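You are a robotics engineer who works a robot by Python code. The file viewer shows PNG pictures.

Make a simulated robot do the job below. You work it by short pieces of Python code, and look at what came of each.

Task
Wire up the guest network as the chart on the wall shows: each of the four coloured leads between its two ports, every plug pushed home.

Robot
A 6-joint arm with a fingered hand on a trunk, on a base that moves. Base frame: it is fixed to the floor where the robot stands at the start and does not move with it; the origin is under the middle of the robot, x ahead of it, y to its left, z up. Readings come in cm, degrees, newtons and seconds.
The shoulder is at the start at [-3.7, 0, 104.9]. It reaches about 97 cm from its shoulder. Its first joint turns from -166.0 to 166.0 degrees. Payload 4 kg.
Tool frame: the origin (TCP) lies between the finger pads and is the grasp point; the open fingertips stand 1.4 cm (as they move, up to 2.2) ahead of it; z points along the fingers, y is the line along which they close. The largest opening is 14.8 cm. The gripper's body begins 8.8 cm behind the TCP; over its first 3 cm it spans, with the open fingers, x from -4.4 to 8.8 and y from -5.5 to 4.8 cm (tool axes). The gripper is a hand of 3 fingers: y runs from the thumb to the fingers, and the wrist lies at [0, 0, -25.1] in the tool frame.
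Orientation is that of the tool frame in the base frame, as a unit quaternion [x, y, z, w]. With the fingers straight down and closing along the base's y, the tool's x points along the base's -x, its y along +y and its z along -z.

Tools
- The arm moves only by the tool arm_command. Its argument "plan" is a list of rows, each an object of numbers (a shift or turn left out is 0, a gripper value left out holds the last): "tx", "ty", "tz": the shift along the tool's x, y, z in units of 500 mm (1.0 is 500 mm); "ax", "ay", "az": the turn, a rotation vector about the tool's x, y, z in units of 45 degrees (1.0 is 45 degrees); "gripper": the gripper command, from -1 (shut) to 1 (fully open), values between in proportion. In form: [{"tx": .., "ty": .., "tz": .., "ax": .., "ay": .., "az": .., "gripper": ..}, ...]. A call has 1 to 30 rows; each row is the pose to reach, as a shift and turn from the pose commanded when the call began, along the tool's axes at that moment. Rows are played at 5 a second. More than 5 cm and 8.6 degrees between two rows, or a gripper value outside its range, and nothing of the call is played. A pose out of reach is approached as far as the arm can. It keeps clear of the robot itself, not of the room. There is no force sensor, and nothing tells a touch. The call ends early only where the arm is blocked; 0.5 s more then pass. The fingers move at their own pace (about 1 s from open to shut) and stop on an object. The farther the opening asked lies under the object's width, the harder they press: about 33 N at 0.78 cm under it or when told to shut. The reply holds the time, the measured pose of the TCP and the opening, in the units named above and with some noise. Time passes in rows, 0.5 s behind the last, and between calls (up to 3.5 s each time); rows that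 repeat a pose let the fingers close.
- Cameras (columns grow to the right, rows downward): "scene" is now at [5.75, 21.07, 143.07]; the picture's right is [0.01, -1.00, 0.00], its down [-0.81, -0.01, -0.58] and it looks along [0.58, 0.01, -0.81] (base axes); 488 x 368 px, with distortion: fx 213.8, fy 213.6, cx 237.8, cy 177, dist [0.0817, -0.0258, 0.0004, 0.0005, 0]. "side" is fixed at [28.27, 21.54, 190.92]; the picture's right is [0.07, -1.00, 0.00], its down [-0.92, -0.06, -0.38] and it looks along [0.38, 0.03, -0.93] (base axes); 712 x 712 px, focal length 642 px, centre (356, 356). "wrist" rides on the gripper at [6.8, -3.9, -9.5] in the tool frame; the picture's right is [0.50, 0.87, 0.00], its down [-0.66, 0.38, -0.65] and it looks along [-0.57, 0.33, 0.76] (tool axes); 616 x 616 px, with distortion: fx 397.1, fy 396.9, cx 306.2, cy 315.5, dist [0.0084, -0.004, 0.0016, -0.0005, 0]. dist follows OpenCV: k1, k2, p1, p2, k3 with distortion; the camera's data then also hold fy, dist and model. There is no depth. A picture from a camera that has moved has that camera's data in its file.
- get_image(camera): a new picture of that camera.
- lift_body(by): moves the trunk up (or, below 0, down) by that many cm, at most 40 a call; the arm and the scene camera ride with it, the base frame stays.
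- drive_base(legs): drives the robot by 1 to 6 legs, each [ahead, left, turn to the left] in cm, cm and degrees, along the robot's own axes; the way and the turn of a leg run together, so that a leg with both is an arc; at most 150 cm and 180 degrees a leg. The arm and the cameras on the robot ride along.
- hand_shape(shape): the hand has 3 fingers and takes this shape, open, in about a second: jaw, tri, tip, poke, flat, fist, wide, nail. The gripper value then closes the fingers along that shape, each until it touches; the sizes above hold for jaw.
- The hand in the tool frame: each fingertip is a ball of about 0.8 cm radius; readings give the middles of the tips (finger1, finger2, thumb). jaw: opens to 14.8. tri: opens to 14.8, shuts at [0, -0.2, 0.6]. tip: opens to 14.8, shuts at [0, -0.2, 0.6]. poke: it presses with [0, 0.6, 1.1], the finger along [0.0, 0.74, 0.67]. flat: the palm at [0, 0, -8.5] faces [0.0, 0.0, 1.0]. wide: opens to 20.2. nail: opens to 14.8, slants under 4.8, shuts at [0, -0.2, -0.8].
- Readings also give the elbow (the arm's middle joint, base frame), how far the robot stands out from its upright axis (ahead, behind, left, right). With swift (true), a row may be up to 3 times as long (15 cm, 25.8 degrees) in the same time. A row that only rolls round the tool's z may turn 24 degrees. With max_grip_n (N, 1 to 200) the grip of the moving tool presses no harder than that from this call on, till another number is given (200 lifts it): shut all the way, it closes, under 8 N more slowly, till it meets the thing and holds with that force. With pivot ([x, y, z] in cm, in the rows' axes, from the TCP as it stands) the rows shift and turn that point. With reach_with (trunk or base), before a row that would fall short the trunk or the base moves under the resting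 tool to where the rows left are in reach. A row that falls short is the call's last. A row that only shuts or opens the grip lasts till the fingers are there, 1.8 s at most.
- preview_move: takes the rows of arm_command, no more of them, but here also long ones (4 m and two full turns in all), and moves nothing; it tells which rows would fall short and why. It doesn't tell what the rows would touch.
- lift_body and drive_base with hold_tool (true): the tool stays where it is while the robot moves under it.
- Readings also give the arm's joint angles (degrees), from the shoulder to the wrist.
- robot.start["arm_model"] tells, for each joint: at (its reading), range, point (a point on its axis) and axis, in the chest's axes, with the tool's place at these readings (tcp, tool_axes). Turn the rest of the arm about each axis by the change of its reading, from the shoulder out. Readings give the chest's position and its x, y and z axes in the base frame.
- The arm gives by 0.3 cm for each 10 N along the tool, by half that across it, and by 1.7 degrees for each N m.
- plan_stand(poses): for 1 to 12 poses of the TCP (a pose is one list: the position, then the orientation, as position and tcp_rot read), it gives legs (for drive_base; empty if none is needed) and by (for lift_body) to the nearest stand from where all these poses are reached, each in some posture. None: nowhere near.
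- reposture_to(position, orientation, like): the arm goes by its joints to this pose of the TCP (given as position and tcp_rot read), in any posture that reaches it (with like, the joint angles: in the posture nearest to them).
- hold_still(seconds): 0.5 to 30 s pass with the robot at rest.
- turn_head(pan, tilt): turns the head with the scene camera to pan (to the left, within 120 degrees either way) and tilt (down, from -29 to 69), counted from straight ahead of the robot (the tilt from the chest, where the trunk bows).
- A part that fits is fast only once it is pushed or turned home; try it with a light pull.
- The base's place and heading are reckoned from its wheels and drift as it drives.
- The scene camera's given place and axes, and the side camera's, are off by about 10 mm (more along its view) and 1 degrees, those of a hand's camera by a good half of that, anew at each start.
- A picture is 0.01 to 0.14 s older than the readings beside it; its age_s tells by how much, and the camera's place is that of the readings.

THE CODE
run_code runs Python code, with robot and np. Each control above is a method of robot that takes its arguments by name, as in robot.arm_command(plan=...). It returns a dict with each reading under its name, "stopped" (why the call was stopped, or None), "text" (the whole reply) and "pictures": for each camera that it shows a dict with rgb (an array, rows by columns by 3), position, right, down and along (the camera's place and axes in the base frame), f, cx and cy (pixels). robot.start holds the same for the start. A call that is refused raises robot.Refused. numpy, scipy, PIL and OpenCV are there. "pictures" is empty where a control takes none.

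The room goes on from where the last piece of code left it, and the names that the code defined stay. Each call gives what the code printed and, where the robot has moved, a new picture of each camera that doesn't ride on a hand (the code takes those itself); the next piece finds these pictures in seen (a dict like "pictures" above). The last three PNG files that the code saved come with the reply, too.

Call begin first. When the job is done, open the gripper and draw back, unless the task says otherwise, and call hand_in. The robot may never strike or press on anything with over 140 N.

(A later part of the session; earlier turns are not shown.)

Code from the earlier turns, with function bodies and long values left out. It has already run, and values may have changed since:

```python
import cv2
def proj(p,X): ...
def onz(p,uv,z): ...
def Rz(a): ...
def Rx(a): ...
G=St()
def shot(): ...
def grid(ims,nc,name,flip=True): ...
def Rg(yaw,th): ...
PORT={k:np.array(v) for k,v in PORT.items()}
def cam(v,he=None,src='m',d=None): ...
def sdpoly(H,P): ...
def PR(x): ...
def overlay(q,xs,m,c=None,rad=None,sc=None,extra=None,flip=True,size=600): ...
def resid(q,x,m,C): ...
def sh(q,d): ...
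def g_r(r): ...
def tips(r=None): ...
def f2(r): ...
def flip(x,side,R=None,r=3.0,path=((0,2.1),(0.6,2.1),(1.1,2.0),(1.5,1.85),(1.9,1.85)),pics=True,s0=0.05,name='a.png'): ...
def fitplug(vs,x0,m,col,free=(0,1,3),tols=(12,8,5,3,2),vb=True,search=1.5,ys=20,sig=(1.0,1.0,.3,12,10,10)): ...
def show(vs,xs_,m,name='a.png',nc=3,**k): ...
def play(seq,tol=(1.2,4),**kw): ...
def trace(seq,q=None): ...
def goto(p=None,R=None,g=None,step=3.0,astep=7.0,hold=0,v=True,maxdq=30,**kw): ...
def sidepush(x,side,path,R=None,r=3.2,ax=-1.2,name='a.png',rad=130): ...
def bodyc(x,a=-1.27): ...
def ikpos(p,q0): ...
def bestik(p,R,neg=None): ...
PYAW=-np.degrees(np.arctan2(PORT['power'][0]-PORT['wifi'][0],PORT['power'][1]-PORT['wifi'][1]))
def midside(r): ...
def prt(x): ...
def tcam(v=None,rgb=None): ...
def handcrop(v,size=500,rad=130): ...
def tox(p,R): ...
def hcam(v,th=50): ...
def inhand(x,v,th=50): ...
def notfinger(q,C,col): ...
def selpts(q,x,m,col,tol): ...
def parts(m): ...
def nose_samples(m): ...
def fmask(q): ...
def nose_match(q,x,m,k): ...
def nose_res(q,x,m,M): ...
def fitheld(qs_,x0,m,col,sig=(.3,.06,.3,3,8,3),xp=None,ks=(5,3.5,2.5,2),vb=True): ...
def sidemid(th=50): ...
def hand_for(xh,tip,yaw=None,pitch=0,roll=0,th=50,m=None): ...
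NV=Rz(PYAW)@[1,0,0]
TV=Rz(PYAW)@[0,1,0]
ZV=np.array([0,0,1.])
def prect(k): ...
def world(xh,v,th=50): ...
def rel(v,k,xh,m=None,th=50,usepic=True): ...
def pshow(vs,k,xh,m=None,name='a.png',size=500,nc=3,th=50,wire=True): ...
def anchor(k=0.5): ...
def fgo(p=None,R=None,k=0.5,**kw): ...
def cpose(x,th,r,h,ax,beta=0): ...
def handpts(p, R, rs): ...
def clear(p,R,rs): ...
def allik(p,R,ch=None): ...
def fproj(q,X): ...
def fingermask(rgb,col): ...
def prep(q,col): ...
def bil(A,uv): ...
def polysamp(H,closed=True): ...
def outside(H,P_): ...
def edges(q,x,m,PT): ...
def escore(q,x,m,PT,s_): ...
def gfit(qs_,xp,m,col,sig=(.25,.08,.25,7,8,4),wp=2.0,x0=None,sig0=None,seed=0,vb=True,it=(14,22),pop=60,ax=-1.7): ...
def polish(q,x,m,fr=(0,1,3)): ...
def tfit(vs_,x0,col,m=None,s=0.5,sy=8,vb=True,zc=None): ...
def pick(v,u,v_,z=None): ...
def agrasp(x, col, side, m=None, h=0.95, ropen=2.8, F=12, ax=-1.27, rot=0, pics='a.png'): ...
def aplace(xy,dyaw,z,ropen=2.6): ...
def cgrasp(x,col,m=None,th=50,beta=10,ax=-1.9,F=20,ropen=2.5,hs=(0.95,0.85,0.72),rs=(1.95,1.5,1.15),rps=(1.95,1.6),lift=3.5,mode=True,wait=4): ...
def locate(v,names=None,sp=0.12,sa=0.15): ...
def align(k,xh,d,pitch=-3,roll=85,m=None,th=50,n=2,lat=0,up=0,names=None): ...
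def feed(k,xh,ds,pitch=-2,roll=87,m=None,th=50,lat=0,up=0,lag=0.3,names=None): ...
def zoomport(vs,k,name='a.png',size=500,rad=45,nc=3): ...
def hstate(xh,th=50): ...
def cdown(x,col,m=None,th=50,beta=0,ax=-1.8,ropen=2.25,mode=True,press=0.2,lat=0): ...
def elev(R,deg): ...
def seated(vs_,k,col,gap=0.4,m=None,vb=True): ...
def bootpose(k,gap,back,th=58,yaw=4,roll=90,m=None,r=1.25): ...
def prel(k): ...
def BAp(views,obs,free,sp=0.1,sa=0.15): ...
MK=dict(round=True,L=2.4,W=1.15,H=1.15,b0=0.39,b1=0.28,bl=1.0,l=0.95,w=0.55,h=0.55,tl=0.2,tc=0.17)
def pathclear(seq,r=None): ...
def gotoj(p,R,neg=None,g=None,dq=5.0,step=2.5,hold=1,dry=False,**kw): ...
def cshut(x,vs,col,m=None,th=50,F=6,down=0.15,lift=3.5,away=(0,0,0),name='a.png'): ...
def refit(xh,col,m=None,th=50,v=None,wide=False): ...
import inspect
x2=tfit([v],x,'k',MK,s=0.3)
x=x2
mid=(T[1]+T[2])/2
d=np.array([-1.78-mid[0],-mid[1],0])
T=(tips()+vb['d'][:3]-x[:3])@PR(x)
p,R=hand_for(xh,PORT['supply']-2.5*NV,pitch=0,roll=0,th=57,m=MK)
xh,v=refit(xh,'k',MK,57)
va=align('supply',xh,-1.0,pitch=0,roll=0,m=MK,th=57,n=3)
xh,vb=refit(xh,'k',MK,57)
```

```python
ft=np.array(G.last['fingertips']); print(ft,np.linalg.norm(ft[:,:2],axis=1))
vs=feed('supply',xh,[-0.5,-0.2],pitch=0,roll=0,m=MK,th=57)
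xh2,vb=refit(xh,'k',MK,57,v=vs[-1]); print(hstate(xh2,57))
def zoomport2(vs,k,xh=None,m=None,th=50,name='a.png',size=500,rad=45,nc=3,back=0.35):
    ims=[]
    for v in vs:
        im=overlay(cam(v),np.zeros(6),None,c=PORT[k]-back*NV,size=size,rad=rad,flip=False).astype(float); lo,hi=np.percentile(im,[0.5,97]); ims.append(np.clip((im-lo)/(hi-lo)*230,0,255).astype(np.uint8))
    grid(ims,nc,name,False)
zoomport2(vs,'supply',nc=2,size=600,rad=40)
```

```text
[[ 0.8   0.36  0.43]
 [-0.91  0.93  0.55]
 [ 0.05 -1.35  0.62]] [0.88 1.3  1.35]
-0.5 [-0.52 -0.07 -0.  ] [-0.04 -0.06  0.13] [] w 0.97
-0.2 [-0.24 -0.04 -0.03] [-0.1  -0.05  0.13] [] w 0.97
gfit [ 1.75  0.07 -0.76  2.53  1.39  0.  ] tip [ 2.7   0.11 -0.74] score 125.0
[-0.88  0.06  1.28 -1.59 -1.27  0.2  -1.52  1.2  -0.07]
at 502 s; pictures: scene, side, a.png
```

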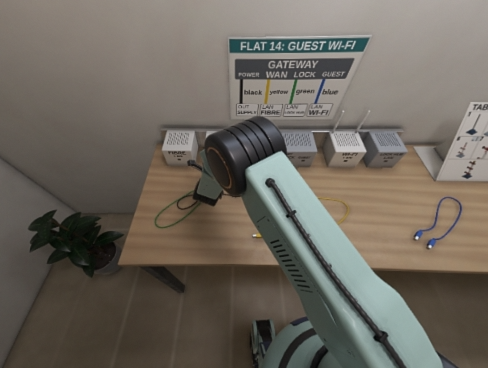

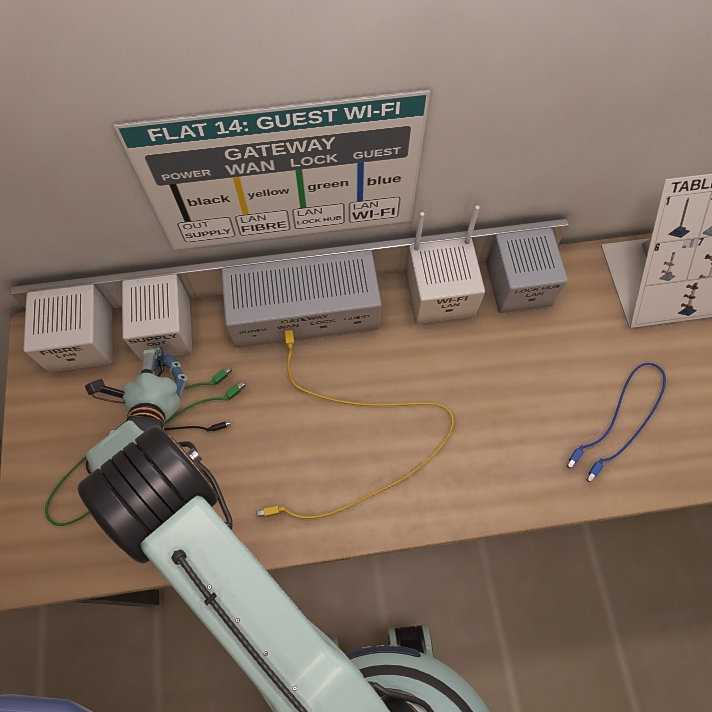

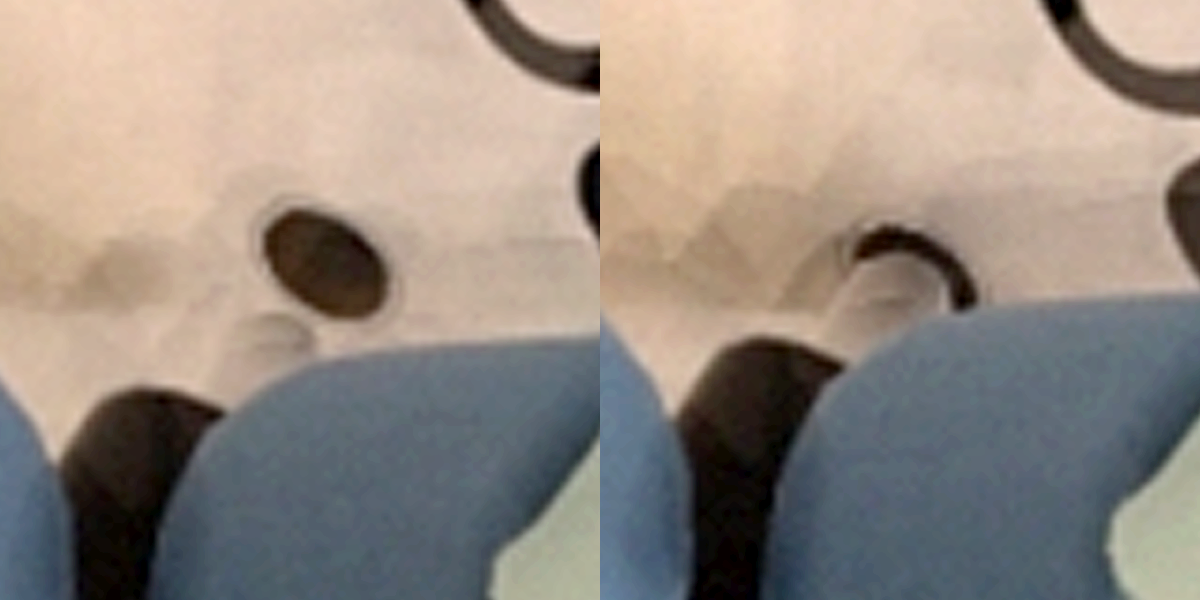

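```python
def dimg(va,vb,xh,m,th):
    # mean abs difference of the boot's patch between two wrist pictures
    q=hcam(va,th); c=xh[:3]+PR(xh)@[-m['L']-0.4,0,0]; u,w=np.round(proj(q,c)[0]).astype(int)
    A=cv2.GaussianBlur(cv2.cvtColor(va['rgb'],cv2.COLOR_RGB2GRAY).astype(np.float32),(0,0),0.8); B=cv2.GaussianBlur(cv2.cvtColor(vb['rgb'],cv2.COLOR_RGB2GRAY).astype(np.float32),(0,0),0.8)
    T=A[w-18:w+18,u-14:u+14]; S=B[w-38:w+38,u-34:u+34]; r=cv2.matchTemplate(S,T,cv2.TM_CCOEFF_NORMED); _,mx,_,l=cv2.minMaxLoc(r)
    return np.array(l)-20,round(mx,2)
v0=vs[-1]; vs2=[]
for d in (0.0,0.15,0.3,0.45):
    vs2+=feed('supply',xh,[d],pitch=0,roll=0,m=MK,th=57,lat=0.02,up=0.0); s=dimg(v0,vs2[-1],xh,MK,57); print(s)
    if abs(s[0]).max()>=2 or s[1]<0.85: break
zoomport2(vs2,'supply',nc=2,size=600,rad=70,back=1.5)
```

```text
0.0 [-0.3   0.07 -0.04] [-0.08 -0.12  0.11] [] w 0.98
lag
(array([-1,  1]), 1.0)
0.15 [ 0.14 -0.05  0.05] [-0.12 -0.23  0.07] [] w 0.98
(array([-5,  4]), 0.99)
at 503 s; pictures: scene, side, a.png
```

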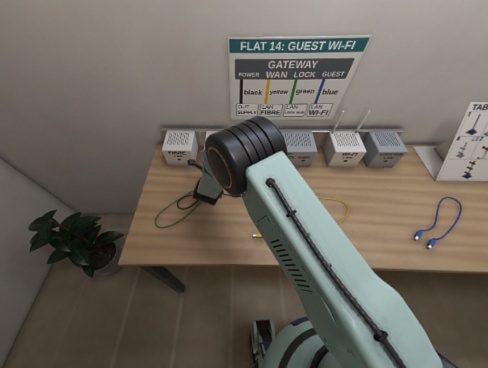

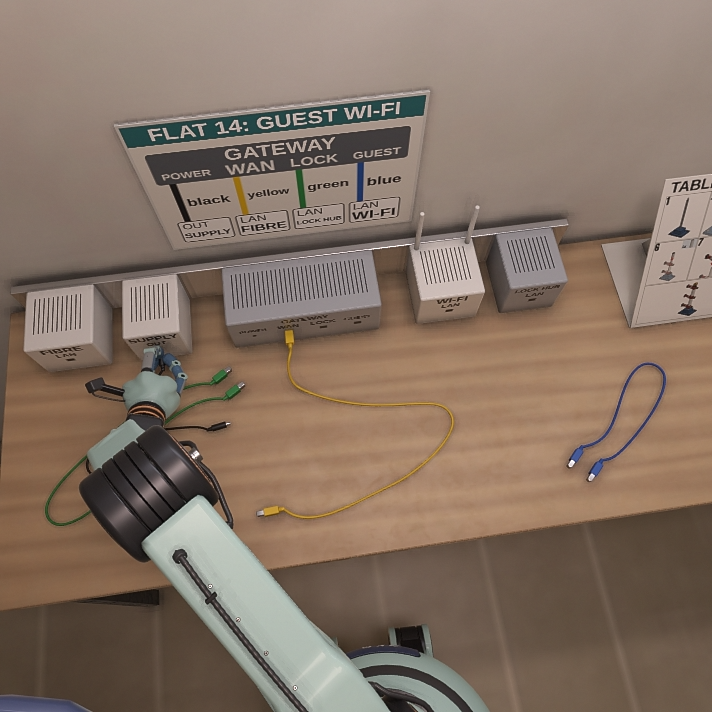

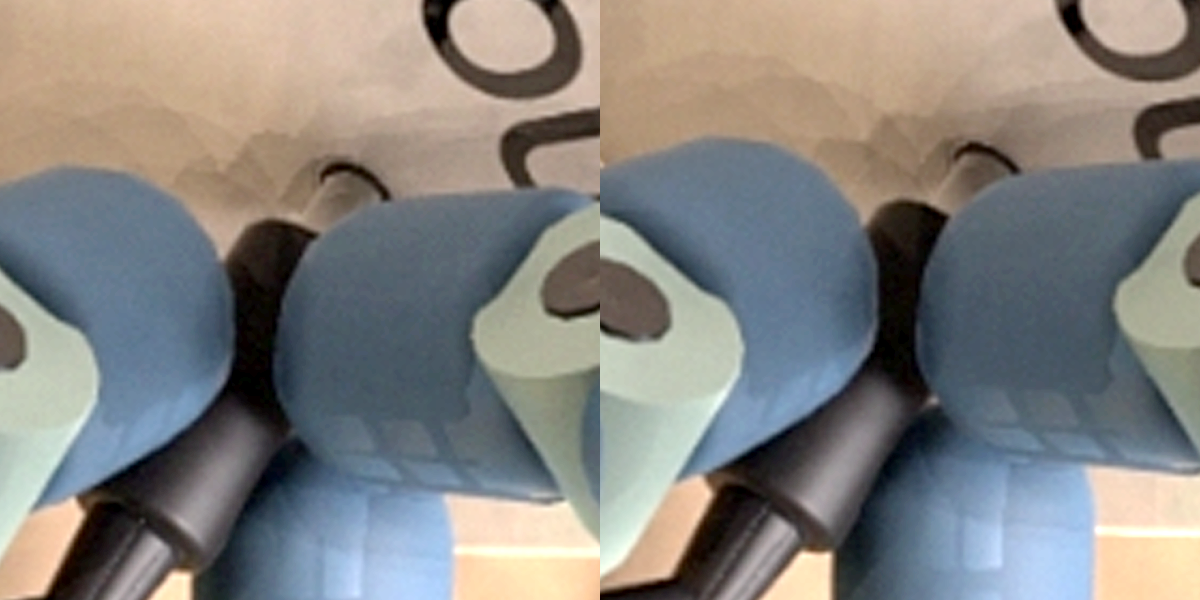

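```python
v=shot(); xh2,_=refit(xh,'k',MK,57,v=v,wide=True); print(hstate(xh2,57)); print(rel(v,'supply',xh2,MK,57,usepic=False), v['pt']-G.p)
q=cam(v); print((PORT['supply']-q['position']))
a=np.linspace(0,2*np.pi,40); ring=lambda r,d=0:PORT['supply']+d*NV+r*(np.outer(np.cos(a),TV)+np.outer(np.sin(a),ZV))
def zz(v,ex=None,x=None,m=None,c=None,rad=35,size=700):
    im=overlay(cam(v),np.zeros(6) if x is None else x,m,c=c,size=size,rad=rad,flip=False,extra=ex).astype(float); lo,hi=np.percentile(im,[0.5,90]); return np.clip((im-lo)/(hi-lo)*220,0,255).astype(np.uint8)
c=PORT['supply']-0.5*NV
grid([zz(vs[0],[ring(0.33)],c=c),zz(vs[1],[ring(0.33)],c=c),zz(v,None,c=c),zz(v,[ring(0.33)],world(xh2,v,57),MK,c=c)],2,'a.png',False)
```

```text
gfit [ 1.55  0.08 -0.79  1.29  0.32  0.  ] tip [ 2.5   0.11 -0.78] score 109.9
[-0.71  0.02  1.29 -1.18 -1.21  0.24 -1.35  1.14 -0.07]
(array([-0.02,  0.  ,  0.08]), array([0.66, 2.16, 0.05]), False) [-0.01 -0.07  0.06]
[ 8.44 -6.38 -9.03]
at 503 s; pictures: a.png
```

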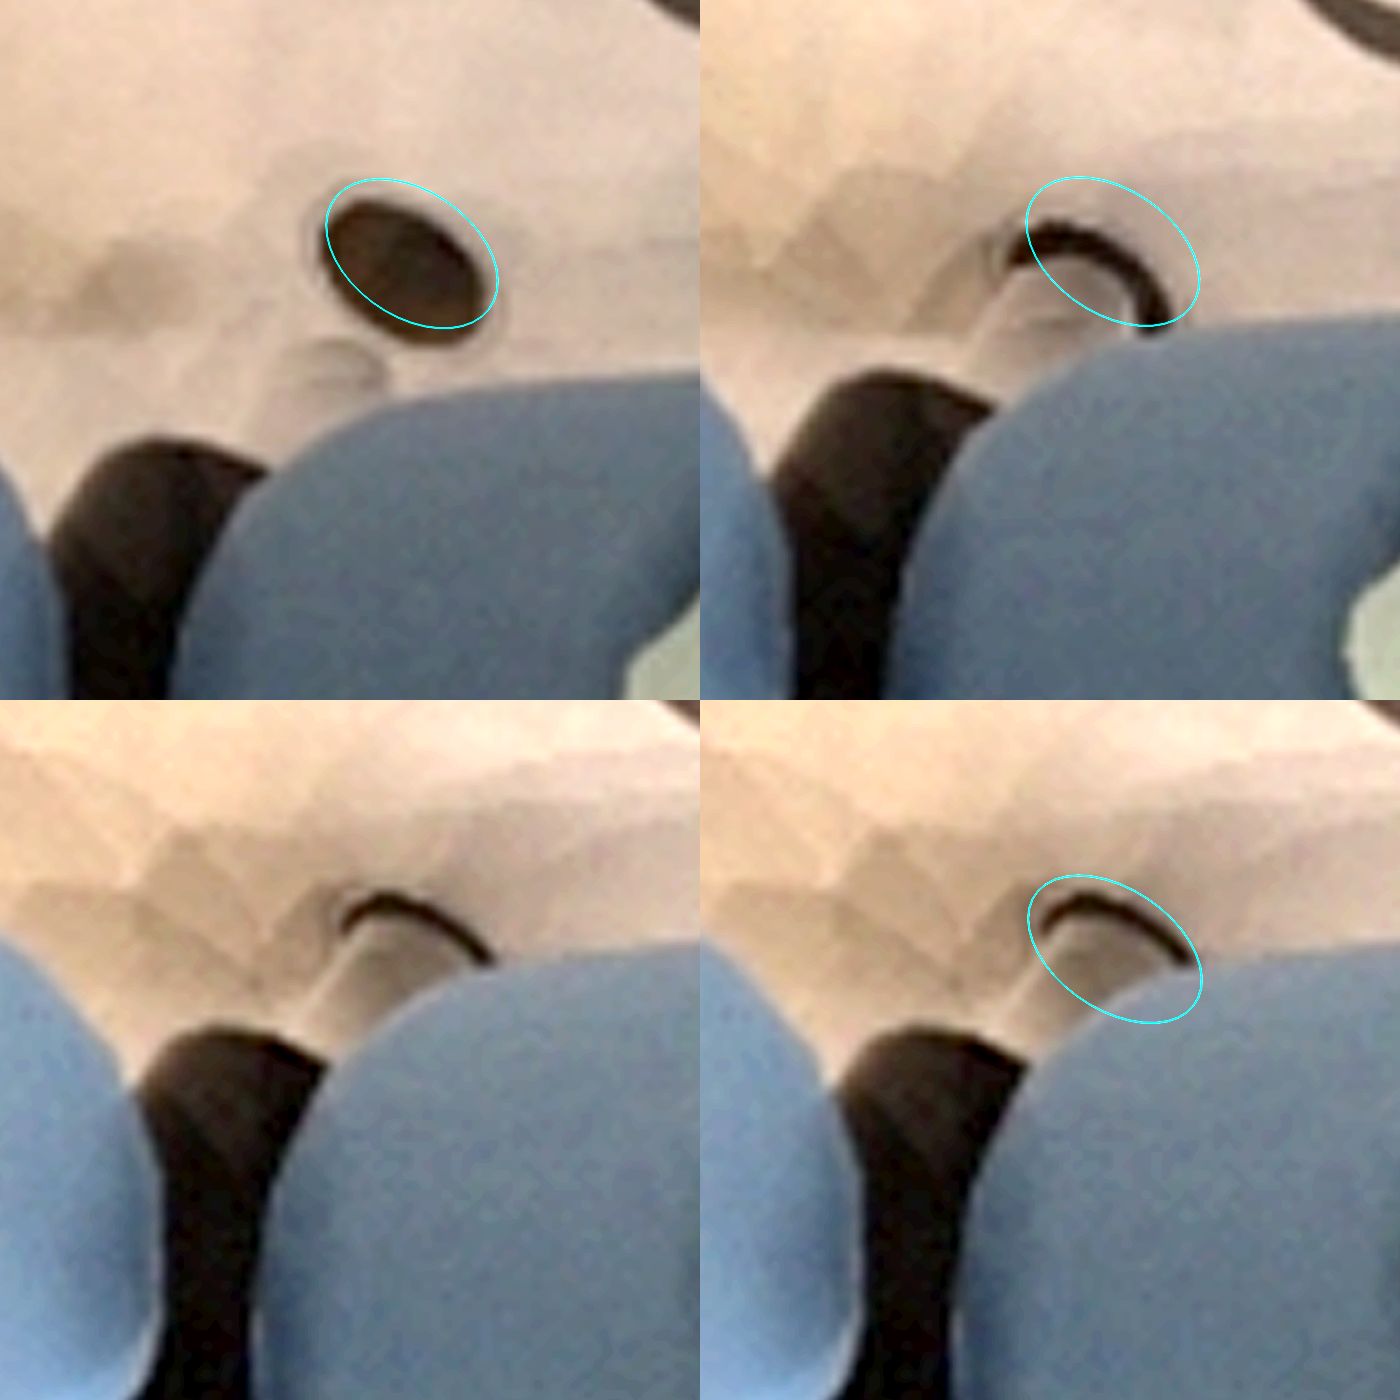

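```python
v1=v; vs3=[]
def wig(k,xh,pts,th,m,pitch=0,roll=0,ref=None,stop=5):
    out=[]
    for d,la,up in pts:
        p,R=hand_for(xh,PORT[k]+d*NV+la*TV+up*ZV,pitch=pitch,roll=roll,m=m,th=th)
        r=goto(p,R,step=0.25,hold=1,v=False); v=shot(); out.append(v); s=dimg(ref,v,xh,m,th); print((d,la,up),Rz(PYAW).T@(v['pt']-p),s,r['grip_width'])
        if abs(s[0]).max()>=stop or s[1]<0.85: break
    return out
vs3=wig('supply',xh,[(0.17,-0.06,-0.11),(0.19,-0.1,0.05),(0.21,0.08,0.11),(0.23,0.13,-0.07),(0.25,0,0)],57,MK,ref=v1)
grid([zz(v,None,c=c,size=500) for v in [v1]+vs3],3,'a.png',False)
```

```text
(0.17, -0.06, -0.11) [ 0.01 -0.15 -0.  ] (array([-9, 16]), 0.7) 0.9
at 504 s; pictures: scene, side, a.png
```

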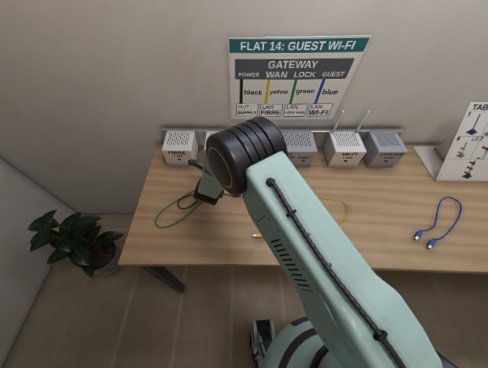

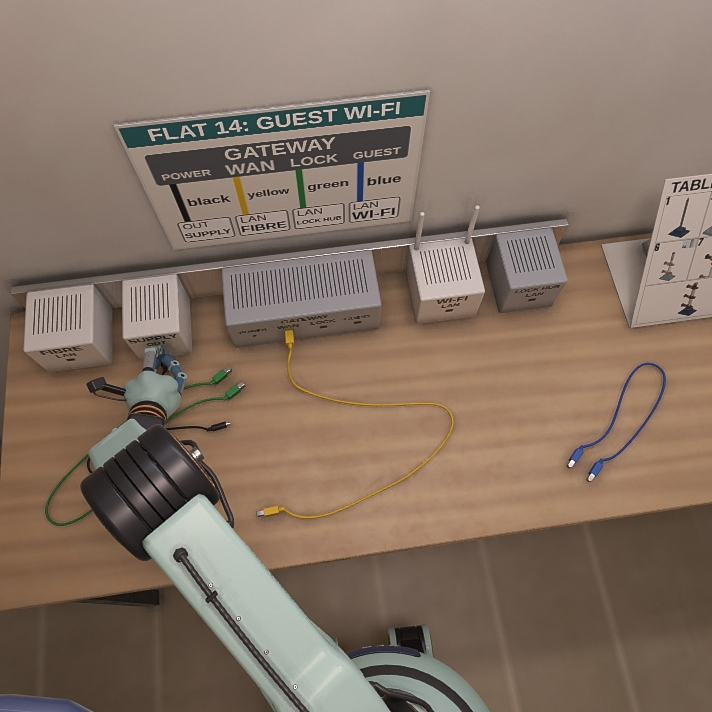

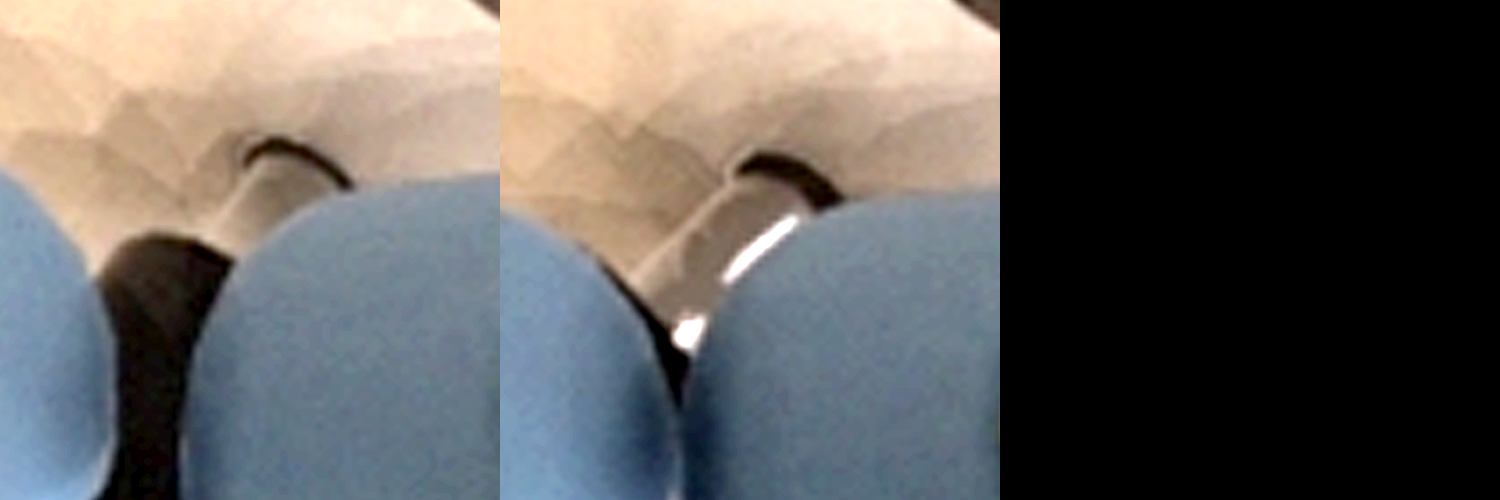

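```python
v=shot(); print(G.last['fingertips'])
w0=np.r_[PORT['supply']-0.85*NV-[0,0,0.35],PYAW,25,0]
xh3=gfit([hcam(v,57)],inhand(w0,v,57),MK,'k',sig=(.25,.15,.3,8,12,0)); print(hstate(xh3,57)); print(rel(v,'supply',xh3,MK,57,usepic=False))
grid([overlay(hcam(v,57),xh3,m,size=700,rad=100,flip=False) for m in (None,MK)],2,'a.png',False)
```

```text
[[0.8, 0.36, 0.43], [-0.71, 0.38, 0.41], [-0.04, -1.0, 0.4]]
gfit [ 0.92  0.26 -0.23  1.01 59.   -0.09] tip [1.41 0.27 0.59] score -4.5
[ 0.58 -0.17  0.45 -0.73 -0.93  0.52 -0.82  0.6   0.52]
(array([-1.12,  0.01,  1.25]), array([ 0.42, 61.02,  0.04]), False)
at 504 s; pictures: a.png
```

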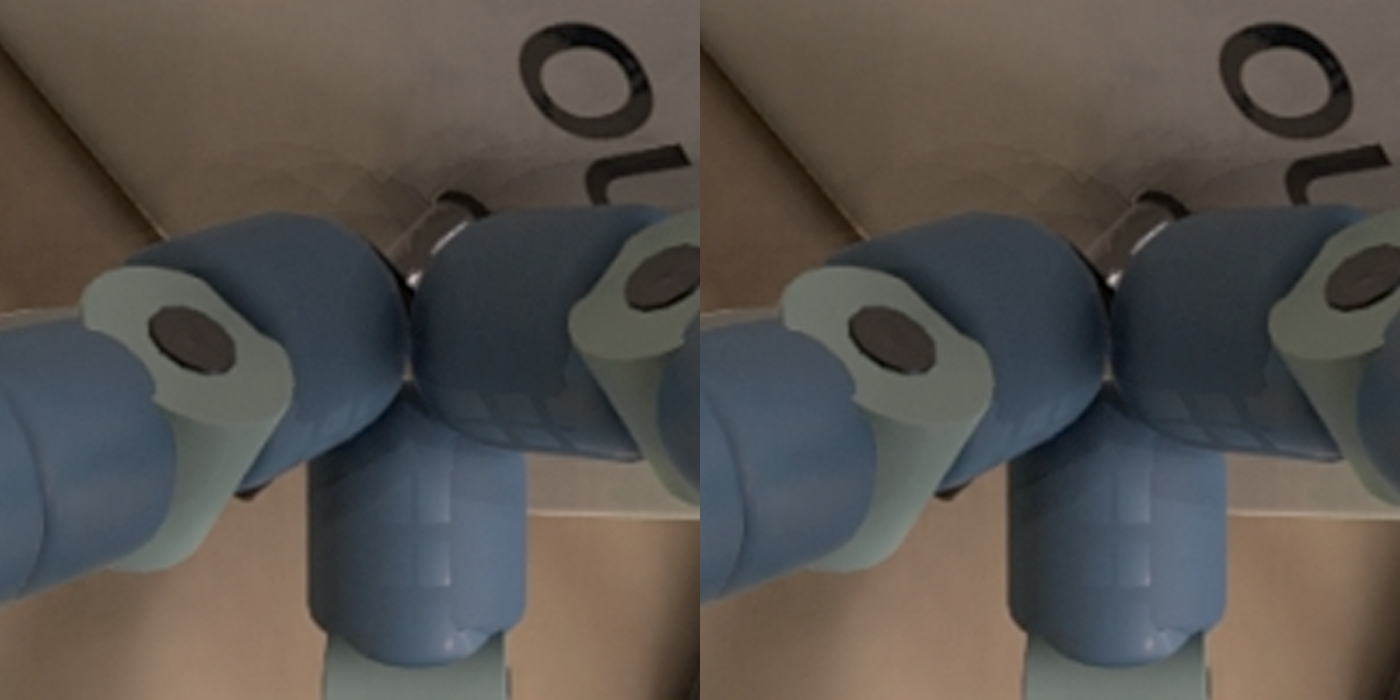

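```python
out=[]
for dz in (0.3,0.5):
    goto(G.p+[-0.05,0,dz],step=0.15,hold=1,v=False); out.append(shot()); print(G.last['grip_width'],G.last['fingertips'])
goto(G.p+[-0.1,0,0.8],step=0.3,v=False); goto(g=g_r(2.2),hold=2,v=False); out.append(shot()); print(G.last['grip_width'],G.last['fingertips'])
grid([overlay(cam(v),np.zeros(6),None,c=PORT['supply']-2*NV-ZV,size=520,rad=130,flip=False) for v in out],3,'a.png',False)
```

```text
0.47 [[0.86, 0.41, 0.53], [-0.83, 0.35, 0.52], [0.01, -1.0, 0.62]]
0.43 [[0.91, 0.44, 0.57], [-0.84, 0.52, 0.53], [0.01, -1.0, 0.62]]
2.82 [[1.95, 1.08, 0.64], [-1.93, 1.0, 0.47], [0.07, -2.14, 0.66]]
at 509 s; pictures: scene, side, a.png
```

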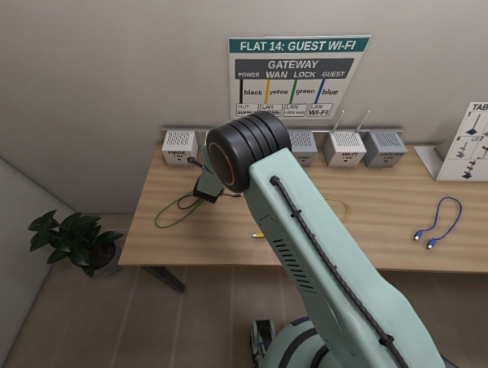

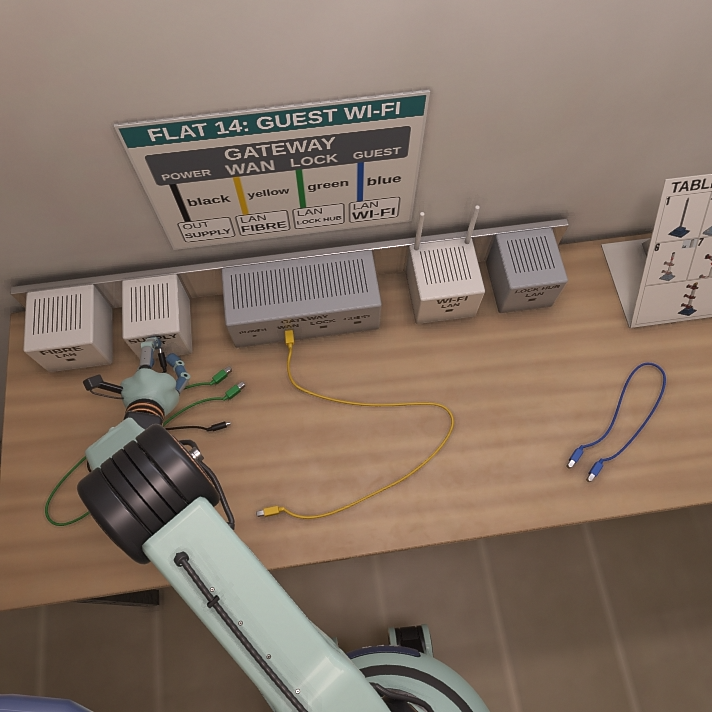

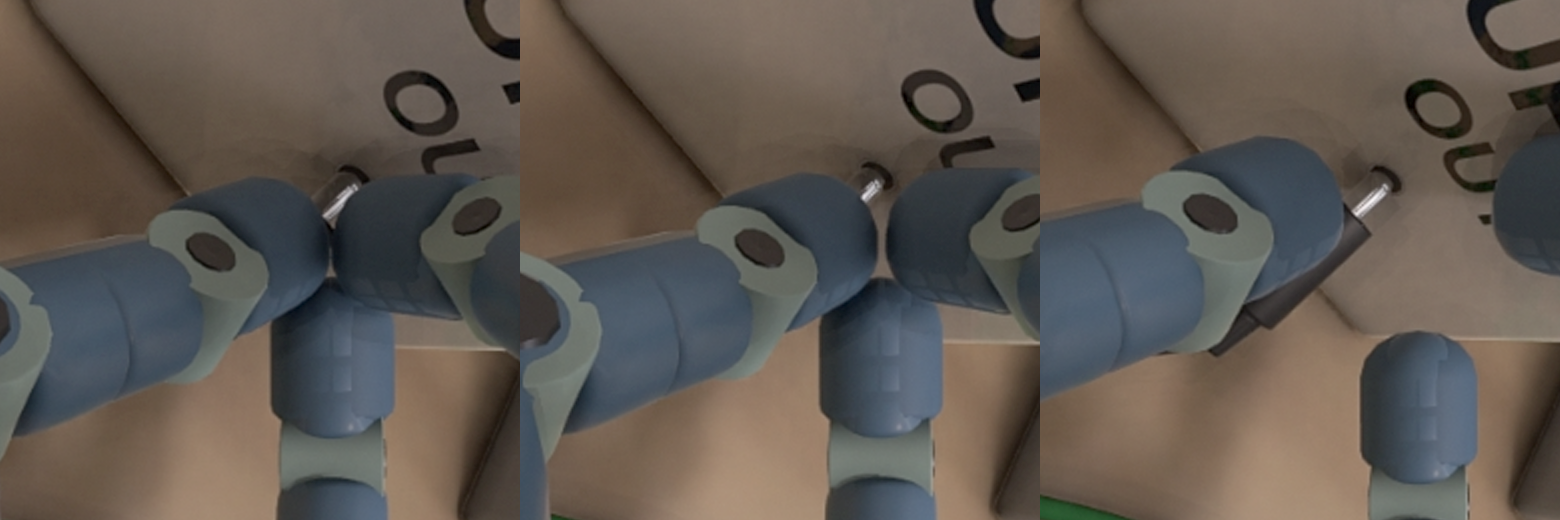

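```python
va=out[-1]
fgo(G.p+[-1.5,0,0.5],g=g_r(4),hold=2,v=False); vb=locate(shot())
fgo(G.p+[-2,-2.5,-1],Rg(15,70),step=1.2,astep=4,hold=2,v=False); vc=locate(shot())
print(vb['ob'],vc['ob'])
w0=np.r_[PORT['supply']-0.75*NV-[0,0,0.55],PYAW,35,0]
wk=gfit([cam(q) for q in (vb,vc)],w0,MK,'k',sig=(.25,.15,.25,8,12,0),ax=0.8)
grid([overlay(cam(q),wk,m,size=600,rad=100,flip=False) for m in (None,MK) for q in (vb,vc)],2,'a.png',False)
```

```text
['power'] ['power']
Traceback (most recent call last):
  File "code43", line 52, in F
    def F(z,s_): return np.mean([escore(q,unp(z),m,PT,s_) for q in qs_])-wp*0.5*(((z-zp)[fr]/sig[fr])**2).sum()
                                 ~~~~~~^^^^^^^^^^^^^^^^^^
  File "code43", line 45, in escore
    P_,N,w=edges(q,x,m,PT); g=bil(q['G'][s_],P_)
           ~~~~~^^^^^^^^^^
  File "code43", line 33, in edges
    P_,N,w=polysamp(H)
           ~~~~~~~~^^^
  File "code43", line 25, in polysamp
    n=max(2,int(cs[-1]/1.2)); t=(np.arange(n)+.5)*cs[-1]/n; k=np.clip(np.searchsorted(cs,t)-1,0,len(L)-1)
                                 ~~~~~~~~~^^^
ValueError: Maximum allowed size exceeded
at 512 s; pictures: scene, side
```

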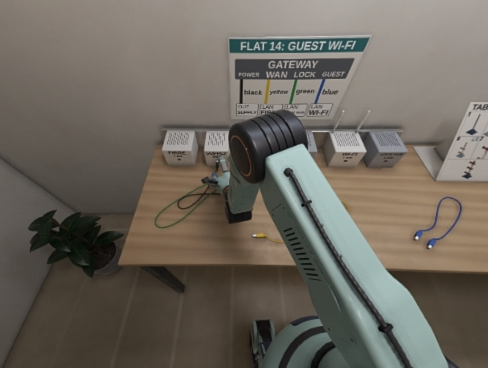

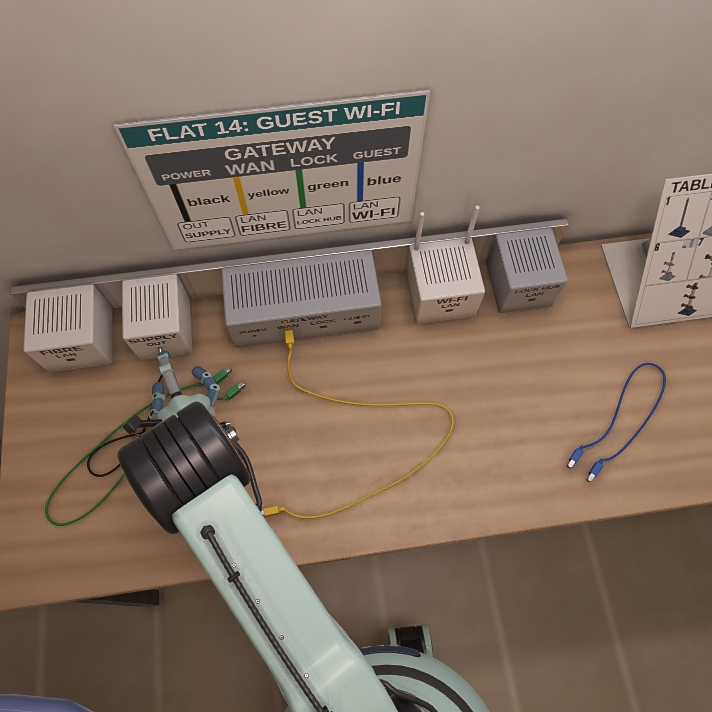

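```python
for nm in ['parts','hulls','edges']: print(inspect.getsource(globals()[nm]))
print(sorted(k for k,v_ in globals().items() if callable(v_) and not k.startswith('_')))
grid([overlay(cam(q),w0,None,size=600,rad=100,flip=False) for q in (vb,vc)],2,'a.png',False)
```

```text
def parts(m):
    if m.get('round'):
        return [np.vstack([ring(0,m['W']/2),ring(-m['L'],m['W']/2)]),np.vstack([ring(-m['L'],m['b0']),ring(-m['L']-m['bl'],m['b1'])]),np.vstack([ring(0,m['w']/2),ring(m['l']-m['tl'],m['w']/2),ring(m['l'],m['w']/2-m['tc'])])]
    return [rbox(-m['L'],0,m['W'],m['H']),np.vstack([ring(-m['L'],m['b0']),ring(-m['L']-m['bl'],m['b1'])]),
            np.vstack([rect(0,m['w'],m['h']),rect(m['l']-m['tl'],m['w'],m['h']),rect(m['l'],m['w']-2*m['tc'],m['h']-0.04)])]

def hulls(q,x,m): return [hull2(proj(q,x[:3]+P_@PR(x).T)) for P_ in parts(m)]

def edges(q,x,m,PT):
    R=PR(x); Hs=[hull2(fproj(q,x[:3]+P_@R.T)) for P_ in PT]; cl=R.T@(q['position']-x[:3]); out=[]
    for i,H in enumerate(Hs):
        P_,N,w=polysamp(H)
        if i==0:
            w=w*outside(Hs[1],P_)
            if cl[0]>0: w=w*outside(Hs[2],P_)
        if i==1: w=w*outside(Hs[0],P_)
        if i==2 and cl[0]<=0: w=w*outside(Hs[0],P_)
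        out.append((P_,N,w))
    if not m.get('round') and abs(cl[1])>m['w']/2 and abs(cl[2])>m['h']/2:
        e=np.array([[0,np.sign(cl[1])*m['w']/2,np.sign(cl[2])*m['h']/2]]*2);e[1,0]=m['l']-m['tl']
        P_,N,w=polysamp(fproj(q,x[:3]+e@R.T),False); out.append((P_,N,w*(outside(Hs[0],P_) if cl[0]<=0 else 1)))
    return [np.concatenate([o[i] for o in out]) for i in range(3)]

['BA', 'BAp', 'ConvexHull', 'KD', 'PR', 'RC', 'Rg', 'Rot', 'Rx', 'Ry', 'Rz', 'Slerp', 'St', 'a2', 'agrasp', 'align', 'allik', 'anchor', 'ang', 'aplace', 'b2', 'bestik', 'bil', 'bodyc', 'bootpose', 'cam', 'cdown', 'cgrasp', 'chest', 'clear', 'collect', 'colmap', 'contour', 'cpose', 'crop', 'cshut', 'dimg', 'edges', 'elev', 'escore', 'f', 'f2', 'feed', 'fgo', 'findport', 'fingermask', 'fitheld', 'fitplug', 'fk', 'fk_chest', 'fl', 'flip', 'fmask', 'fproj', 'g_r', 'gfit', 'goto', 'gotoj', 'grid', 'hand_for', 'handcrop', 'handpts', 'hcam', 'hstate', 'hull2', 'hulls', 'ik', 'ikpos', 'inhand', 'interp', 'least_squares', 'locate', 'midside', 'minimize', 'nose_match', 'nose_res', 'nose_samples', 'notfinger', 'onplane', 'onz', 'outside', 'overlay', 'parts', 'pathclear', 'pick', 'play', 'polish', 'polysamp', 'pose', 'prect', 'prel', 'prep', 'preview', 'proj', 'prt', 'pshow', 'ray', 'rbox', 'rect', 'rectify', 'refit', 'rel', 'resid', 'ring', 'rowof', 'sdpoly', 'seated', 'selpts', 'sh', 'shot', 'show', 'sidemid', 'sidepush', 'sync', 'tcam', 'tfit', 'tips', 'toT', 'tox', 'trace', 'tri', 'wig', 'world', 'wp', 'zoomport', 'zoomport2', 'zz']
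at 512 s; pictures: a.png
```

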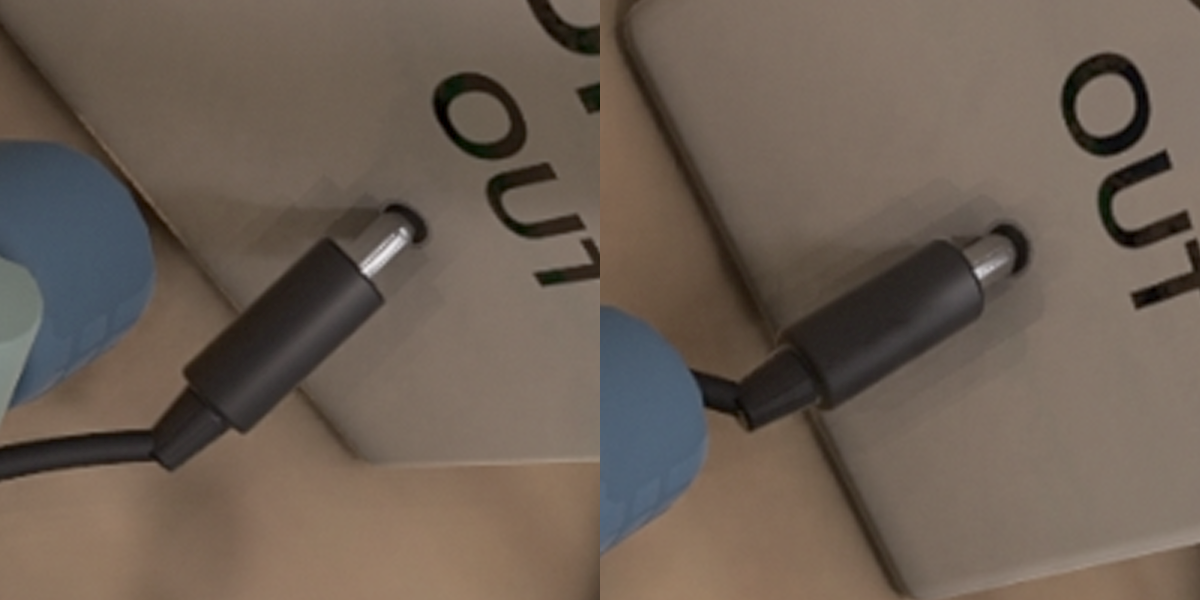

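```python
def ring(x,r,n=20):
    t=np.linspace(0,2*np.pi,n,endpoint=False); return np.c_[np.full(n,x),r*np.cos(t),r*np.sin(t)]
import dis,types,builtins
used=set()
def gl(code):
    s={i.argval for i in dis.get_instructions(code) if i.opname=='LOAD_GLOBAL'}
    for c_ in code.co_consts:
        if isinstance(c_,types.CodeType): s|=gl(c_)
    return s
dep={}
for k_,f_ in list(globals().items()):
    if isinstance(f_,types.FunctionType) and f_.__globals__ is globals():
        for n_ in gl(f_.__code__):
            if n_ in globals() and not callable(globals()[n_]) and not isinstance(globals()[n_],types.ModuleType): dep.setdefault(n_,[]).append(k_)
print({k_:v_[:3] for k_,v_ in dep.items()})
wk=gfit([cam(q) for q in (vb,vc)],w0,MK,'k',sig=(.25,.15,.25,8,12,0),ax=0.8)
print(wk[:3]+PR(wk)@[0.95,0,0]-PORT['supply'])
grid([overlay(cam(q),wk,MK,size=600,rad=100,flip=False) for q in (vb,vc)],2,'a.png',False)
```

```text
{'robot': ['wp', 'sync', 'play'], 'BT': ['pose', 'toT', 'chest'], 'G': ['sync', 'rowof', 'play'], 'camR0': ['shot', '_cam', 'tcam'], 'camP0': ['shot', '_cam', 'tcam'], 'RD': ['Rg', 'flip', 'sidepush'], 'PORT': ['findport', 'collect', 'BA'], 'HE': ['BA', '_cam', 'tcam'], 'AM': ['fk_chest'], 'JI': ['ik', 'trace', 'bestik'], 'Ms': ['f'], 'xx': ['f'], 'Cs': ['f'], 'MD': ['f', 'hand_for', 'rel'], 'bk': ['f'], 'qq': ['f'], 'nk': ['f'], 'ZT': ['flip', 'sidepush', 'cpose'], 'LIM': ['trace', 'bestik'], 'W0': ['tcam'], 'PYAW': ['hand_for', 'prect', 'rel'], 'RADS': ['handpts'], 'NV': ['clear', 'align', 'feed'], 'ZC': ['tfit', 'pick'], 'ZCK': ['tfit'], 'ZV': ['align', 'feed', 'elev'], 'TV': ['align', 'feed', 'wig']}
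gfit [82.5  43.19 82.34  2.77 29.92  0.  ] tip [83.32 43.23 82.81] score 261.6
[ 0.01 -0.03  0.02]
at 512 s; pictures: a.png
```

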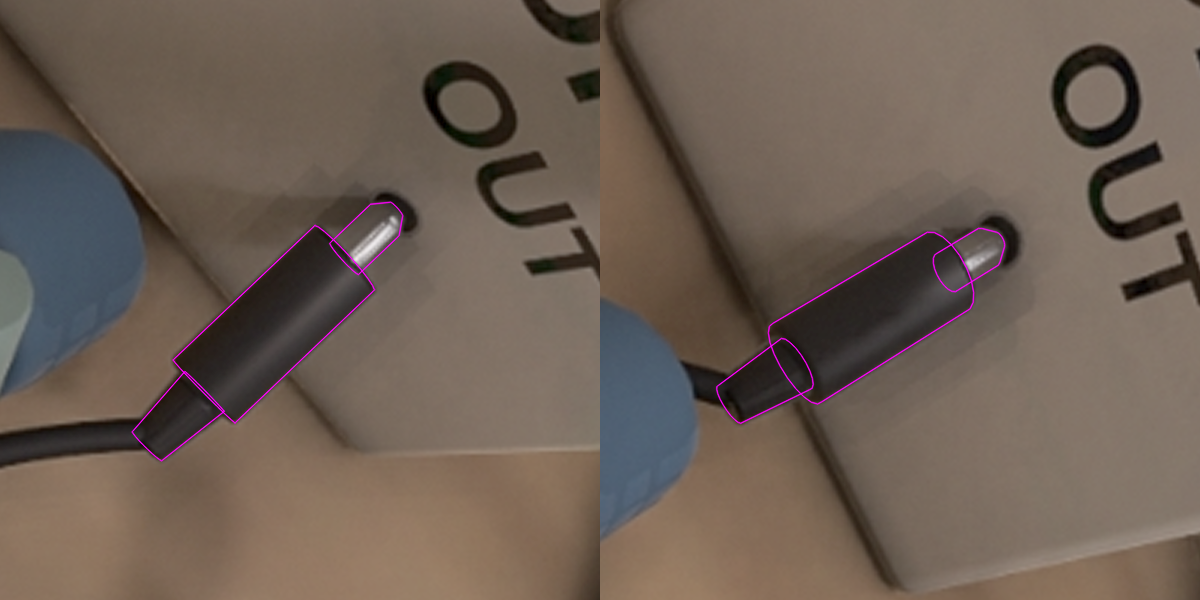

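```python
fgo(G.p+[-3,3,3],Rg(10,62),g=g_r(7),step=1.5,astep=4,hold=2,v=False); vd=locate(shot())
grid([vb,vc,vd],3,'a.png',False)
```

```text
at 513 s; pictures: scene, side, a.png
```

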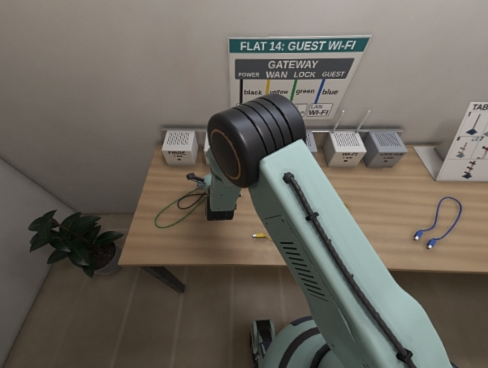

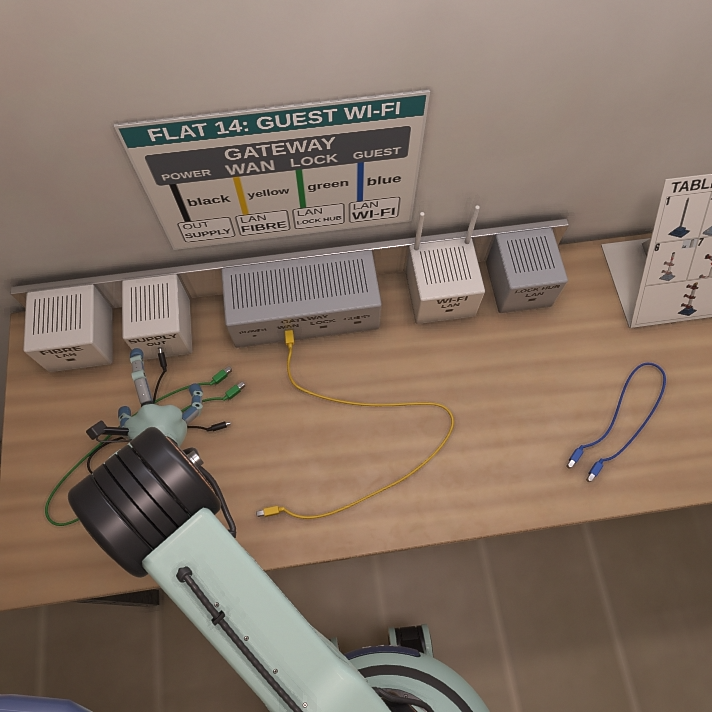

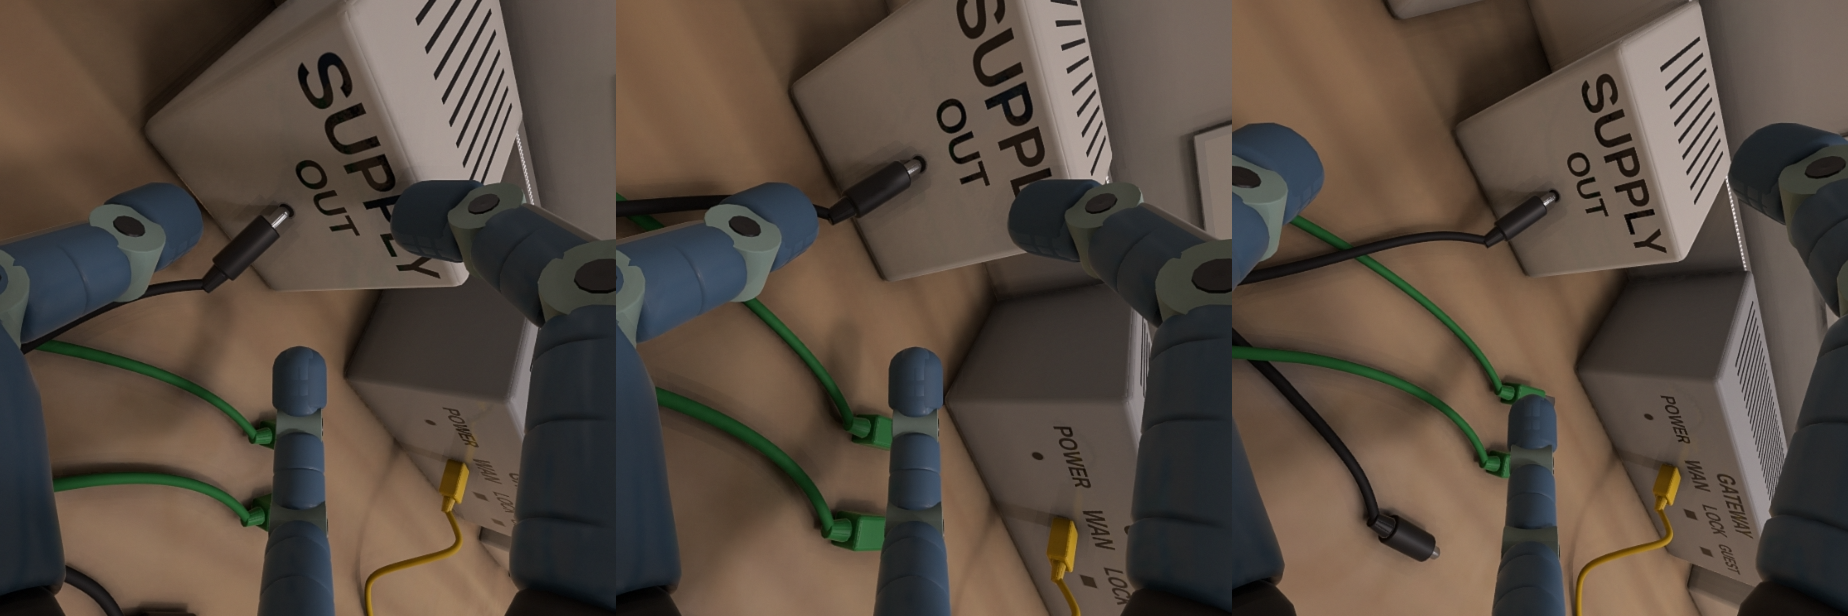

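```python
qd,qc_,qb=cam(vd),cam(vc),cam(vb)
Pc=np.array([(216,214),(200,208),(140,203),(80,202),(10,207),(-60,216)],float)
def dpoly(u,Pl):
    best=1e9
    for a_,b_ in zip(Pl,Pl[1:]):
        t=np.clip((u-a_)@(b_-a_)/((b_-a_)@(b_-a_)),0,1); best=min(best,np.linalg.norm(u-a_-t*(b_-a_)))
    return best
cord=[]
for uv in [(255,240),(235,238),(215,237),(190,238),(165,242),(125,252),(70,266)]:
    zs=np.arange(78.3,81.5,0.05); Ps=[onz(qd,uv,z) for z in zs]; ds=[dpoly(proj(qc_,P_)[0],Pc) for P_ in Ps]; i=np.argmin(ds); cord.append(Ps[i]); print(Ps[i],round(ds[i],1))
cord=np.array(cord)
def segd(P,Q):
    # least distance between two sampled polylines
    s=lambda A:np.vstack([np.linspace(a_,b_,12) for a_,b_ in zip(A,A[1:])])
    return np.linalg.norm(s(P)[:,None]-s(Q)[None],axis=2).min()
def cage(w,tilt,roll,yaw=0,ax=-1.95,zs=0.3,r=1.5):
    R=Rz(w[3]+yaw)@Rx(roll)@Rg(0,tilt); cen=w[:3]+PR(w)@[ax,0,0]
    # put the centre of the three tips on the plug's axis, a third of the spread ahead of the side tips
    cen=cen+PR(w)@[0.5,0,0.2]
    return cen-R@[0,0,0.56],R
for tilt in (72,76):
  for roll in (0,10,20):
    for yaw in (0,12):
        p,R=cage(wk,tilt,roll,yaw); o=[]
        for r in (2.1,1.5):
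            Hh=handpts(p,R,[r]*3); o.append(min(segd(Hh[4*i:4*i+4,:3],cord) for i in (1,2))-0.85-0.22)
        print(tilt,roll,yaw,np.round(o,2),clear(p,R,[2.1]*3),np.round((Hh[[0,4,8],:3]-wk[:3])@PR(wk),2).ravel())
```

```text
[79.34 43.14 80.9 ] 0.7
[78.43 43.83 80.75] 0.2
[77.94 44.29 80.1 ] 0.2
[77.03 44.85 79.65] 0.2
[75.93 45.34 79.5 ] 0.2
[74.27 45.92 79.25] 0.2
[72.53 46.52 78.3 ] 21.9
72 0 0 [1.08 0.79] low 1.41 (part 10) front -0.60 (part 0) [-0.38 -0.    1.25 -2.05 -1.3  -0.26 -2.05  1.3  -0.26]
72 0 12 [0.28 0.16] low 1.41 (part 10) front -0.62 (part 0) [-0.38  0.08  1.25 -1.81 -1.33 -0.4  -2.28  1.21 -0.13]
72 10 0 [1.2  0.85] low 0.64 (part 6) front -0.58 (part 0) [-0.39 -0.25  1.23 -2.15 -1.16 -0.44 -1.93  1.4  -0.05]
72 10 12 [0.71 0.43] low 0.64 (part 6) front -0.53 (part 0) [-0.35 -0.16  1.21 -1.94 -1.19 -0.57 -2.18  1.31  0.09]
72 20 0 [1.08 0.73] low -0.08 (part 6) front -0.55 (part 0) [-0.42 -0.49  1.17 -2.25 -0.98 -0.61 -1.8   1.46  0.16]
72 20 12 [0.93 0.66] low -0.08 (part 6) front -0.43 (part 0) [-0.34 -0.4   1.13 -2.06 -1.02 -0.71 -2.06  1.37  0.31]
76 0 0 [0.89 0.78] low 1.06 (part 10) front -0.74 (part 0) [-0.45 -0.    1.32 -2.01 -1.3  -0.3  -2.01  1.3  -0.3 ]
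76 0 12 [0.07 0.07] low 1.06 (part 10) front -0.76 (part 0) [-0.46  0.06  1.33 -1.77 -1.32 -0.44 -2.24  1.22 -0.17]
76 10 0 [1.24 0.89] low 0.29 (part 6) front -0.72 (part 0) [-0.46 -0.26  1.3  -2.12 -1.16 -0.48 -1.9   1.4  -0.09]
76 10 12 [0.74 0.44] low 0.29 (part 6) front -0.66 (part 0) [-0.42 -0.19  1.28 -1.91 -1.18 -0.61 -2.14  1.32  0.05]
76 20 0 [1.12 0.76] low -0.41 (part 6) front -0.69 (part 0) [-0.5  -0.5   1.25 -2.21 -0.98 -0.65 -1.77  1.46  0.12]
76 20 12 [0.97 0.67] low -0.41 (part 6) front -0.57 (part 0) [-0.41 -0.43  1.2  -2.03 -1.01 -0.75 -2.03  1.38  0.27]
at 513 s; pictures: none, as the robot has not moved
```

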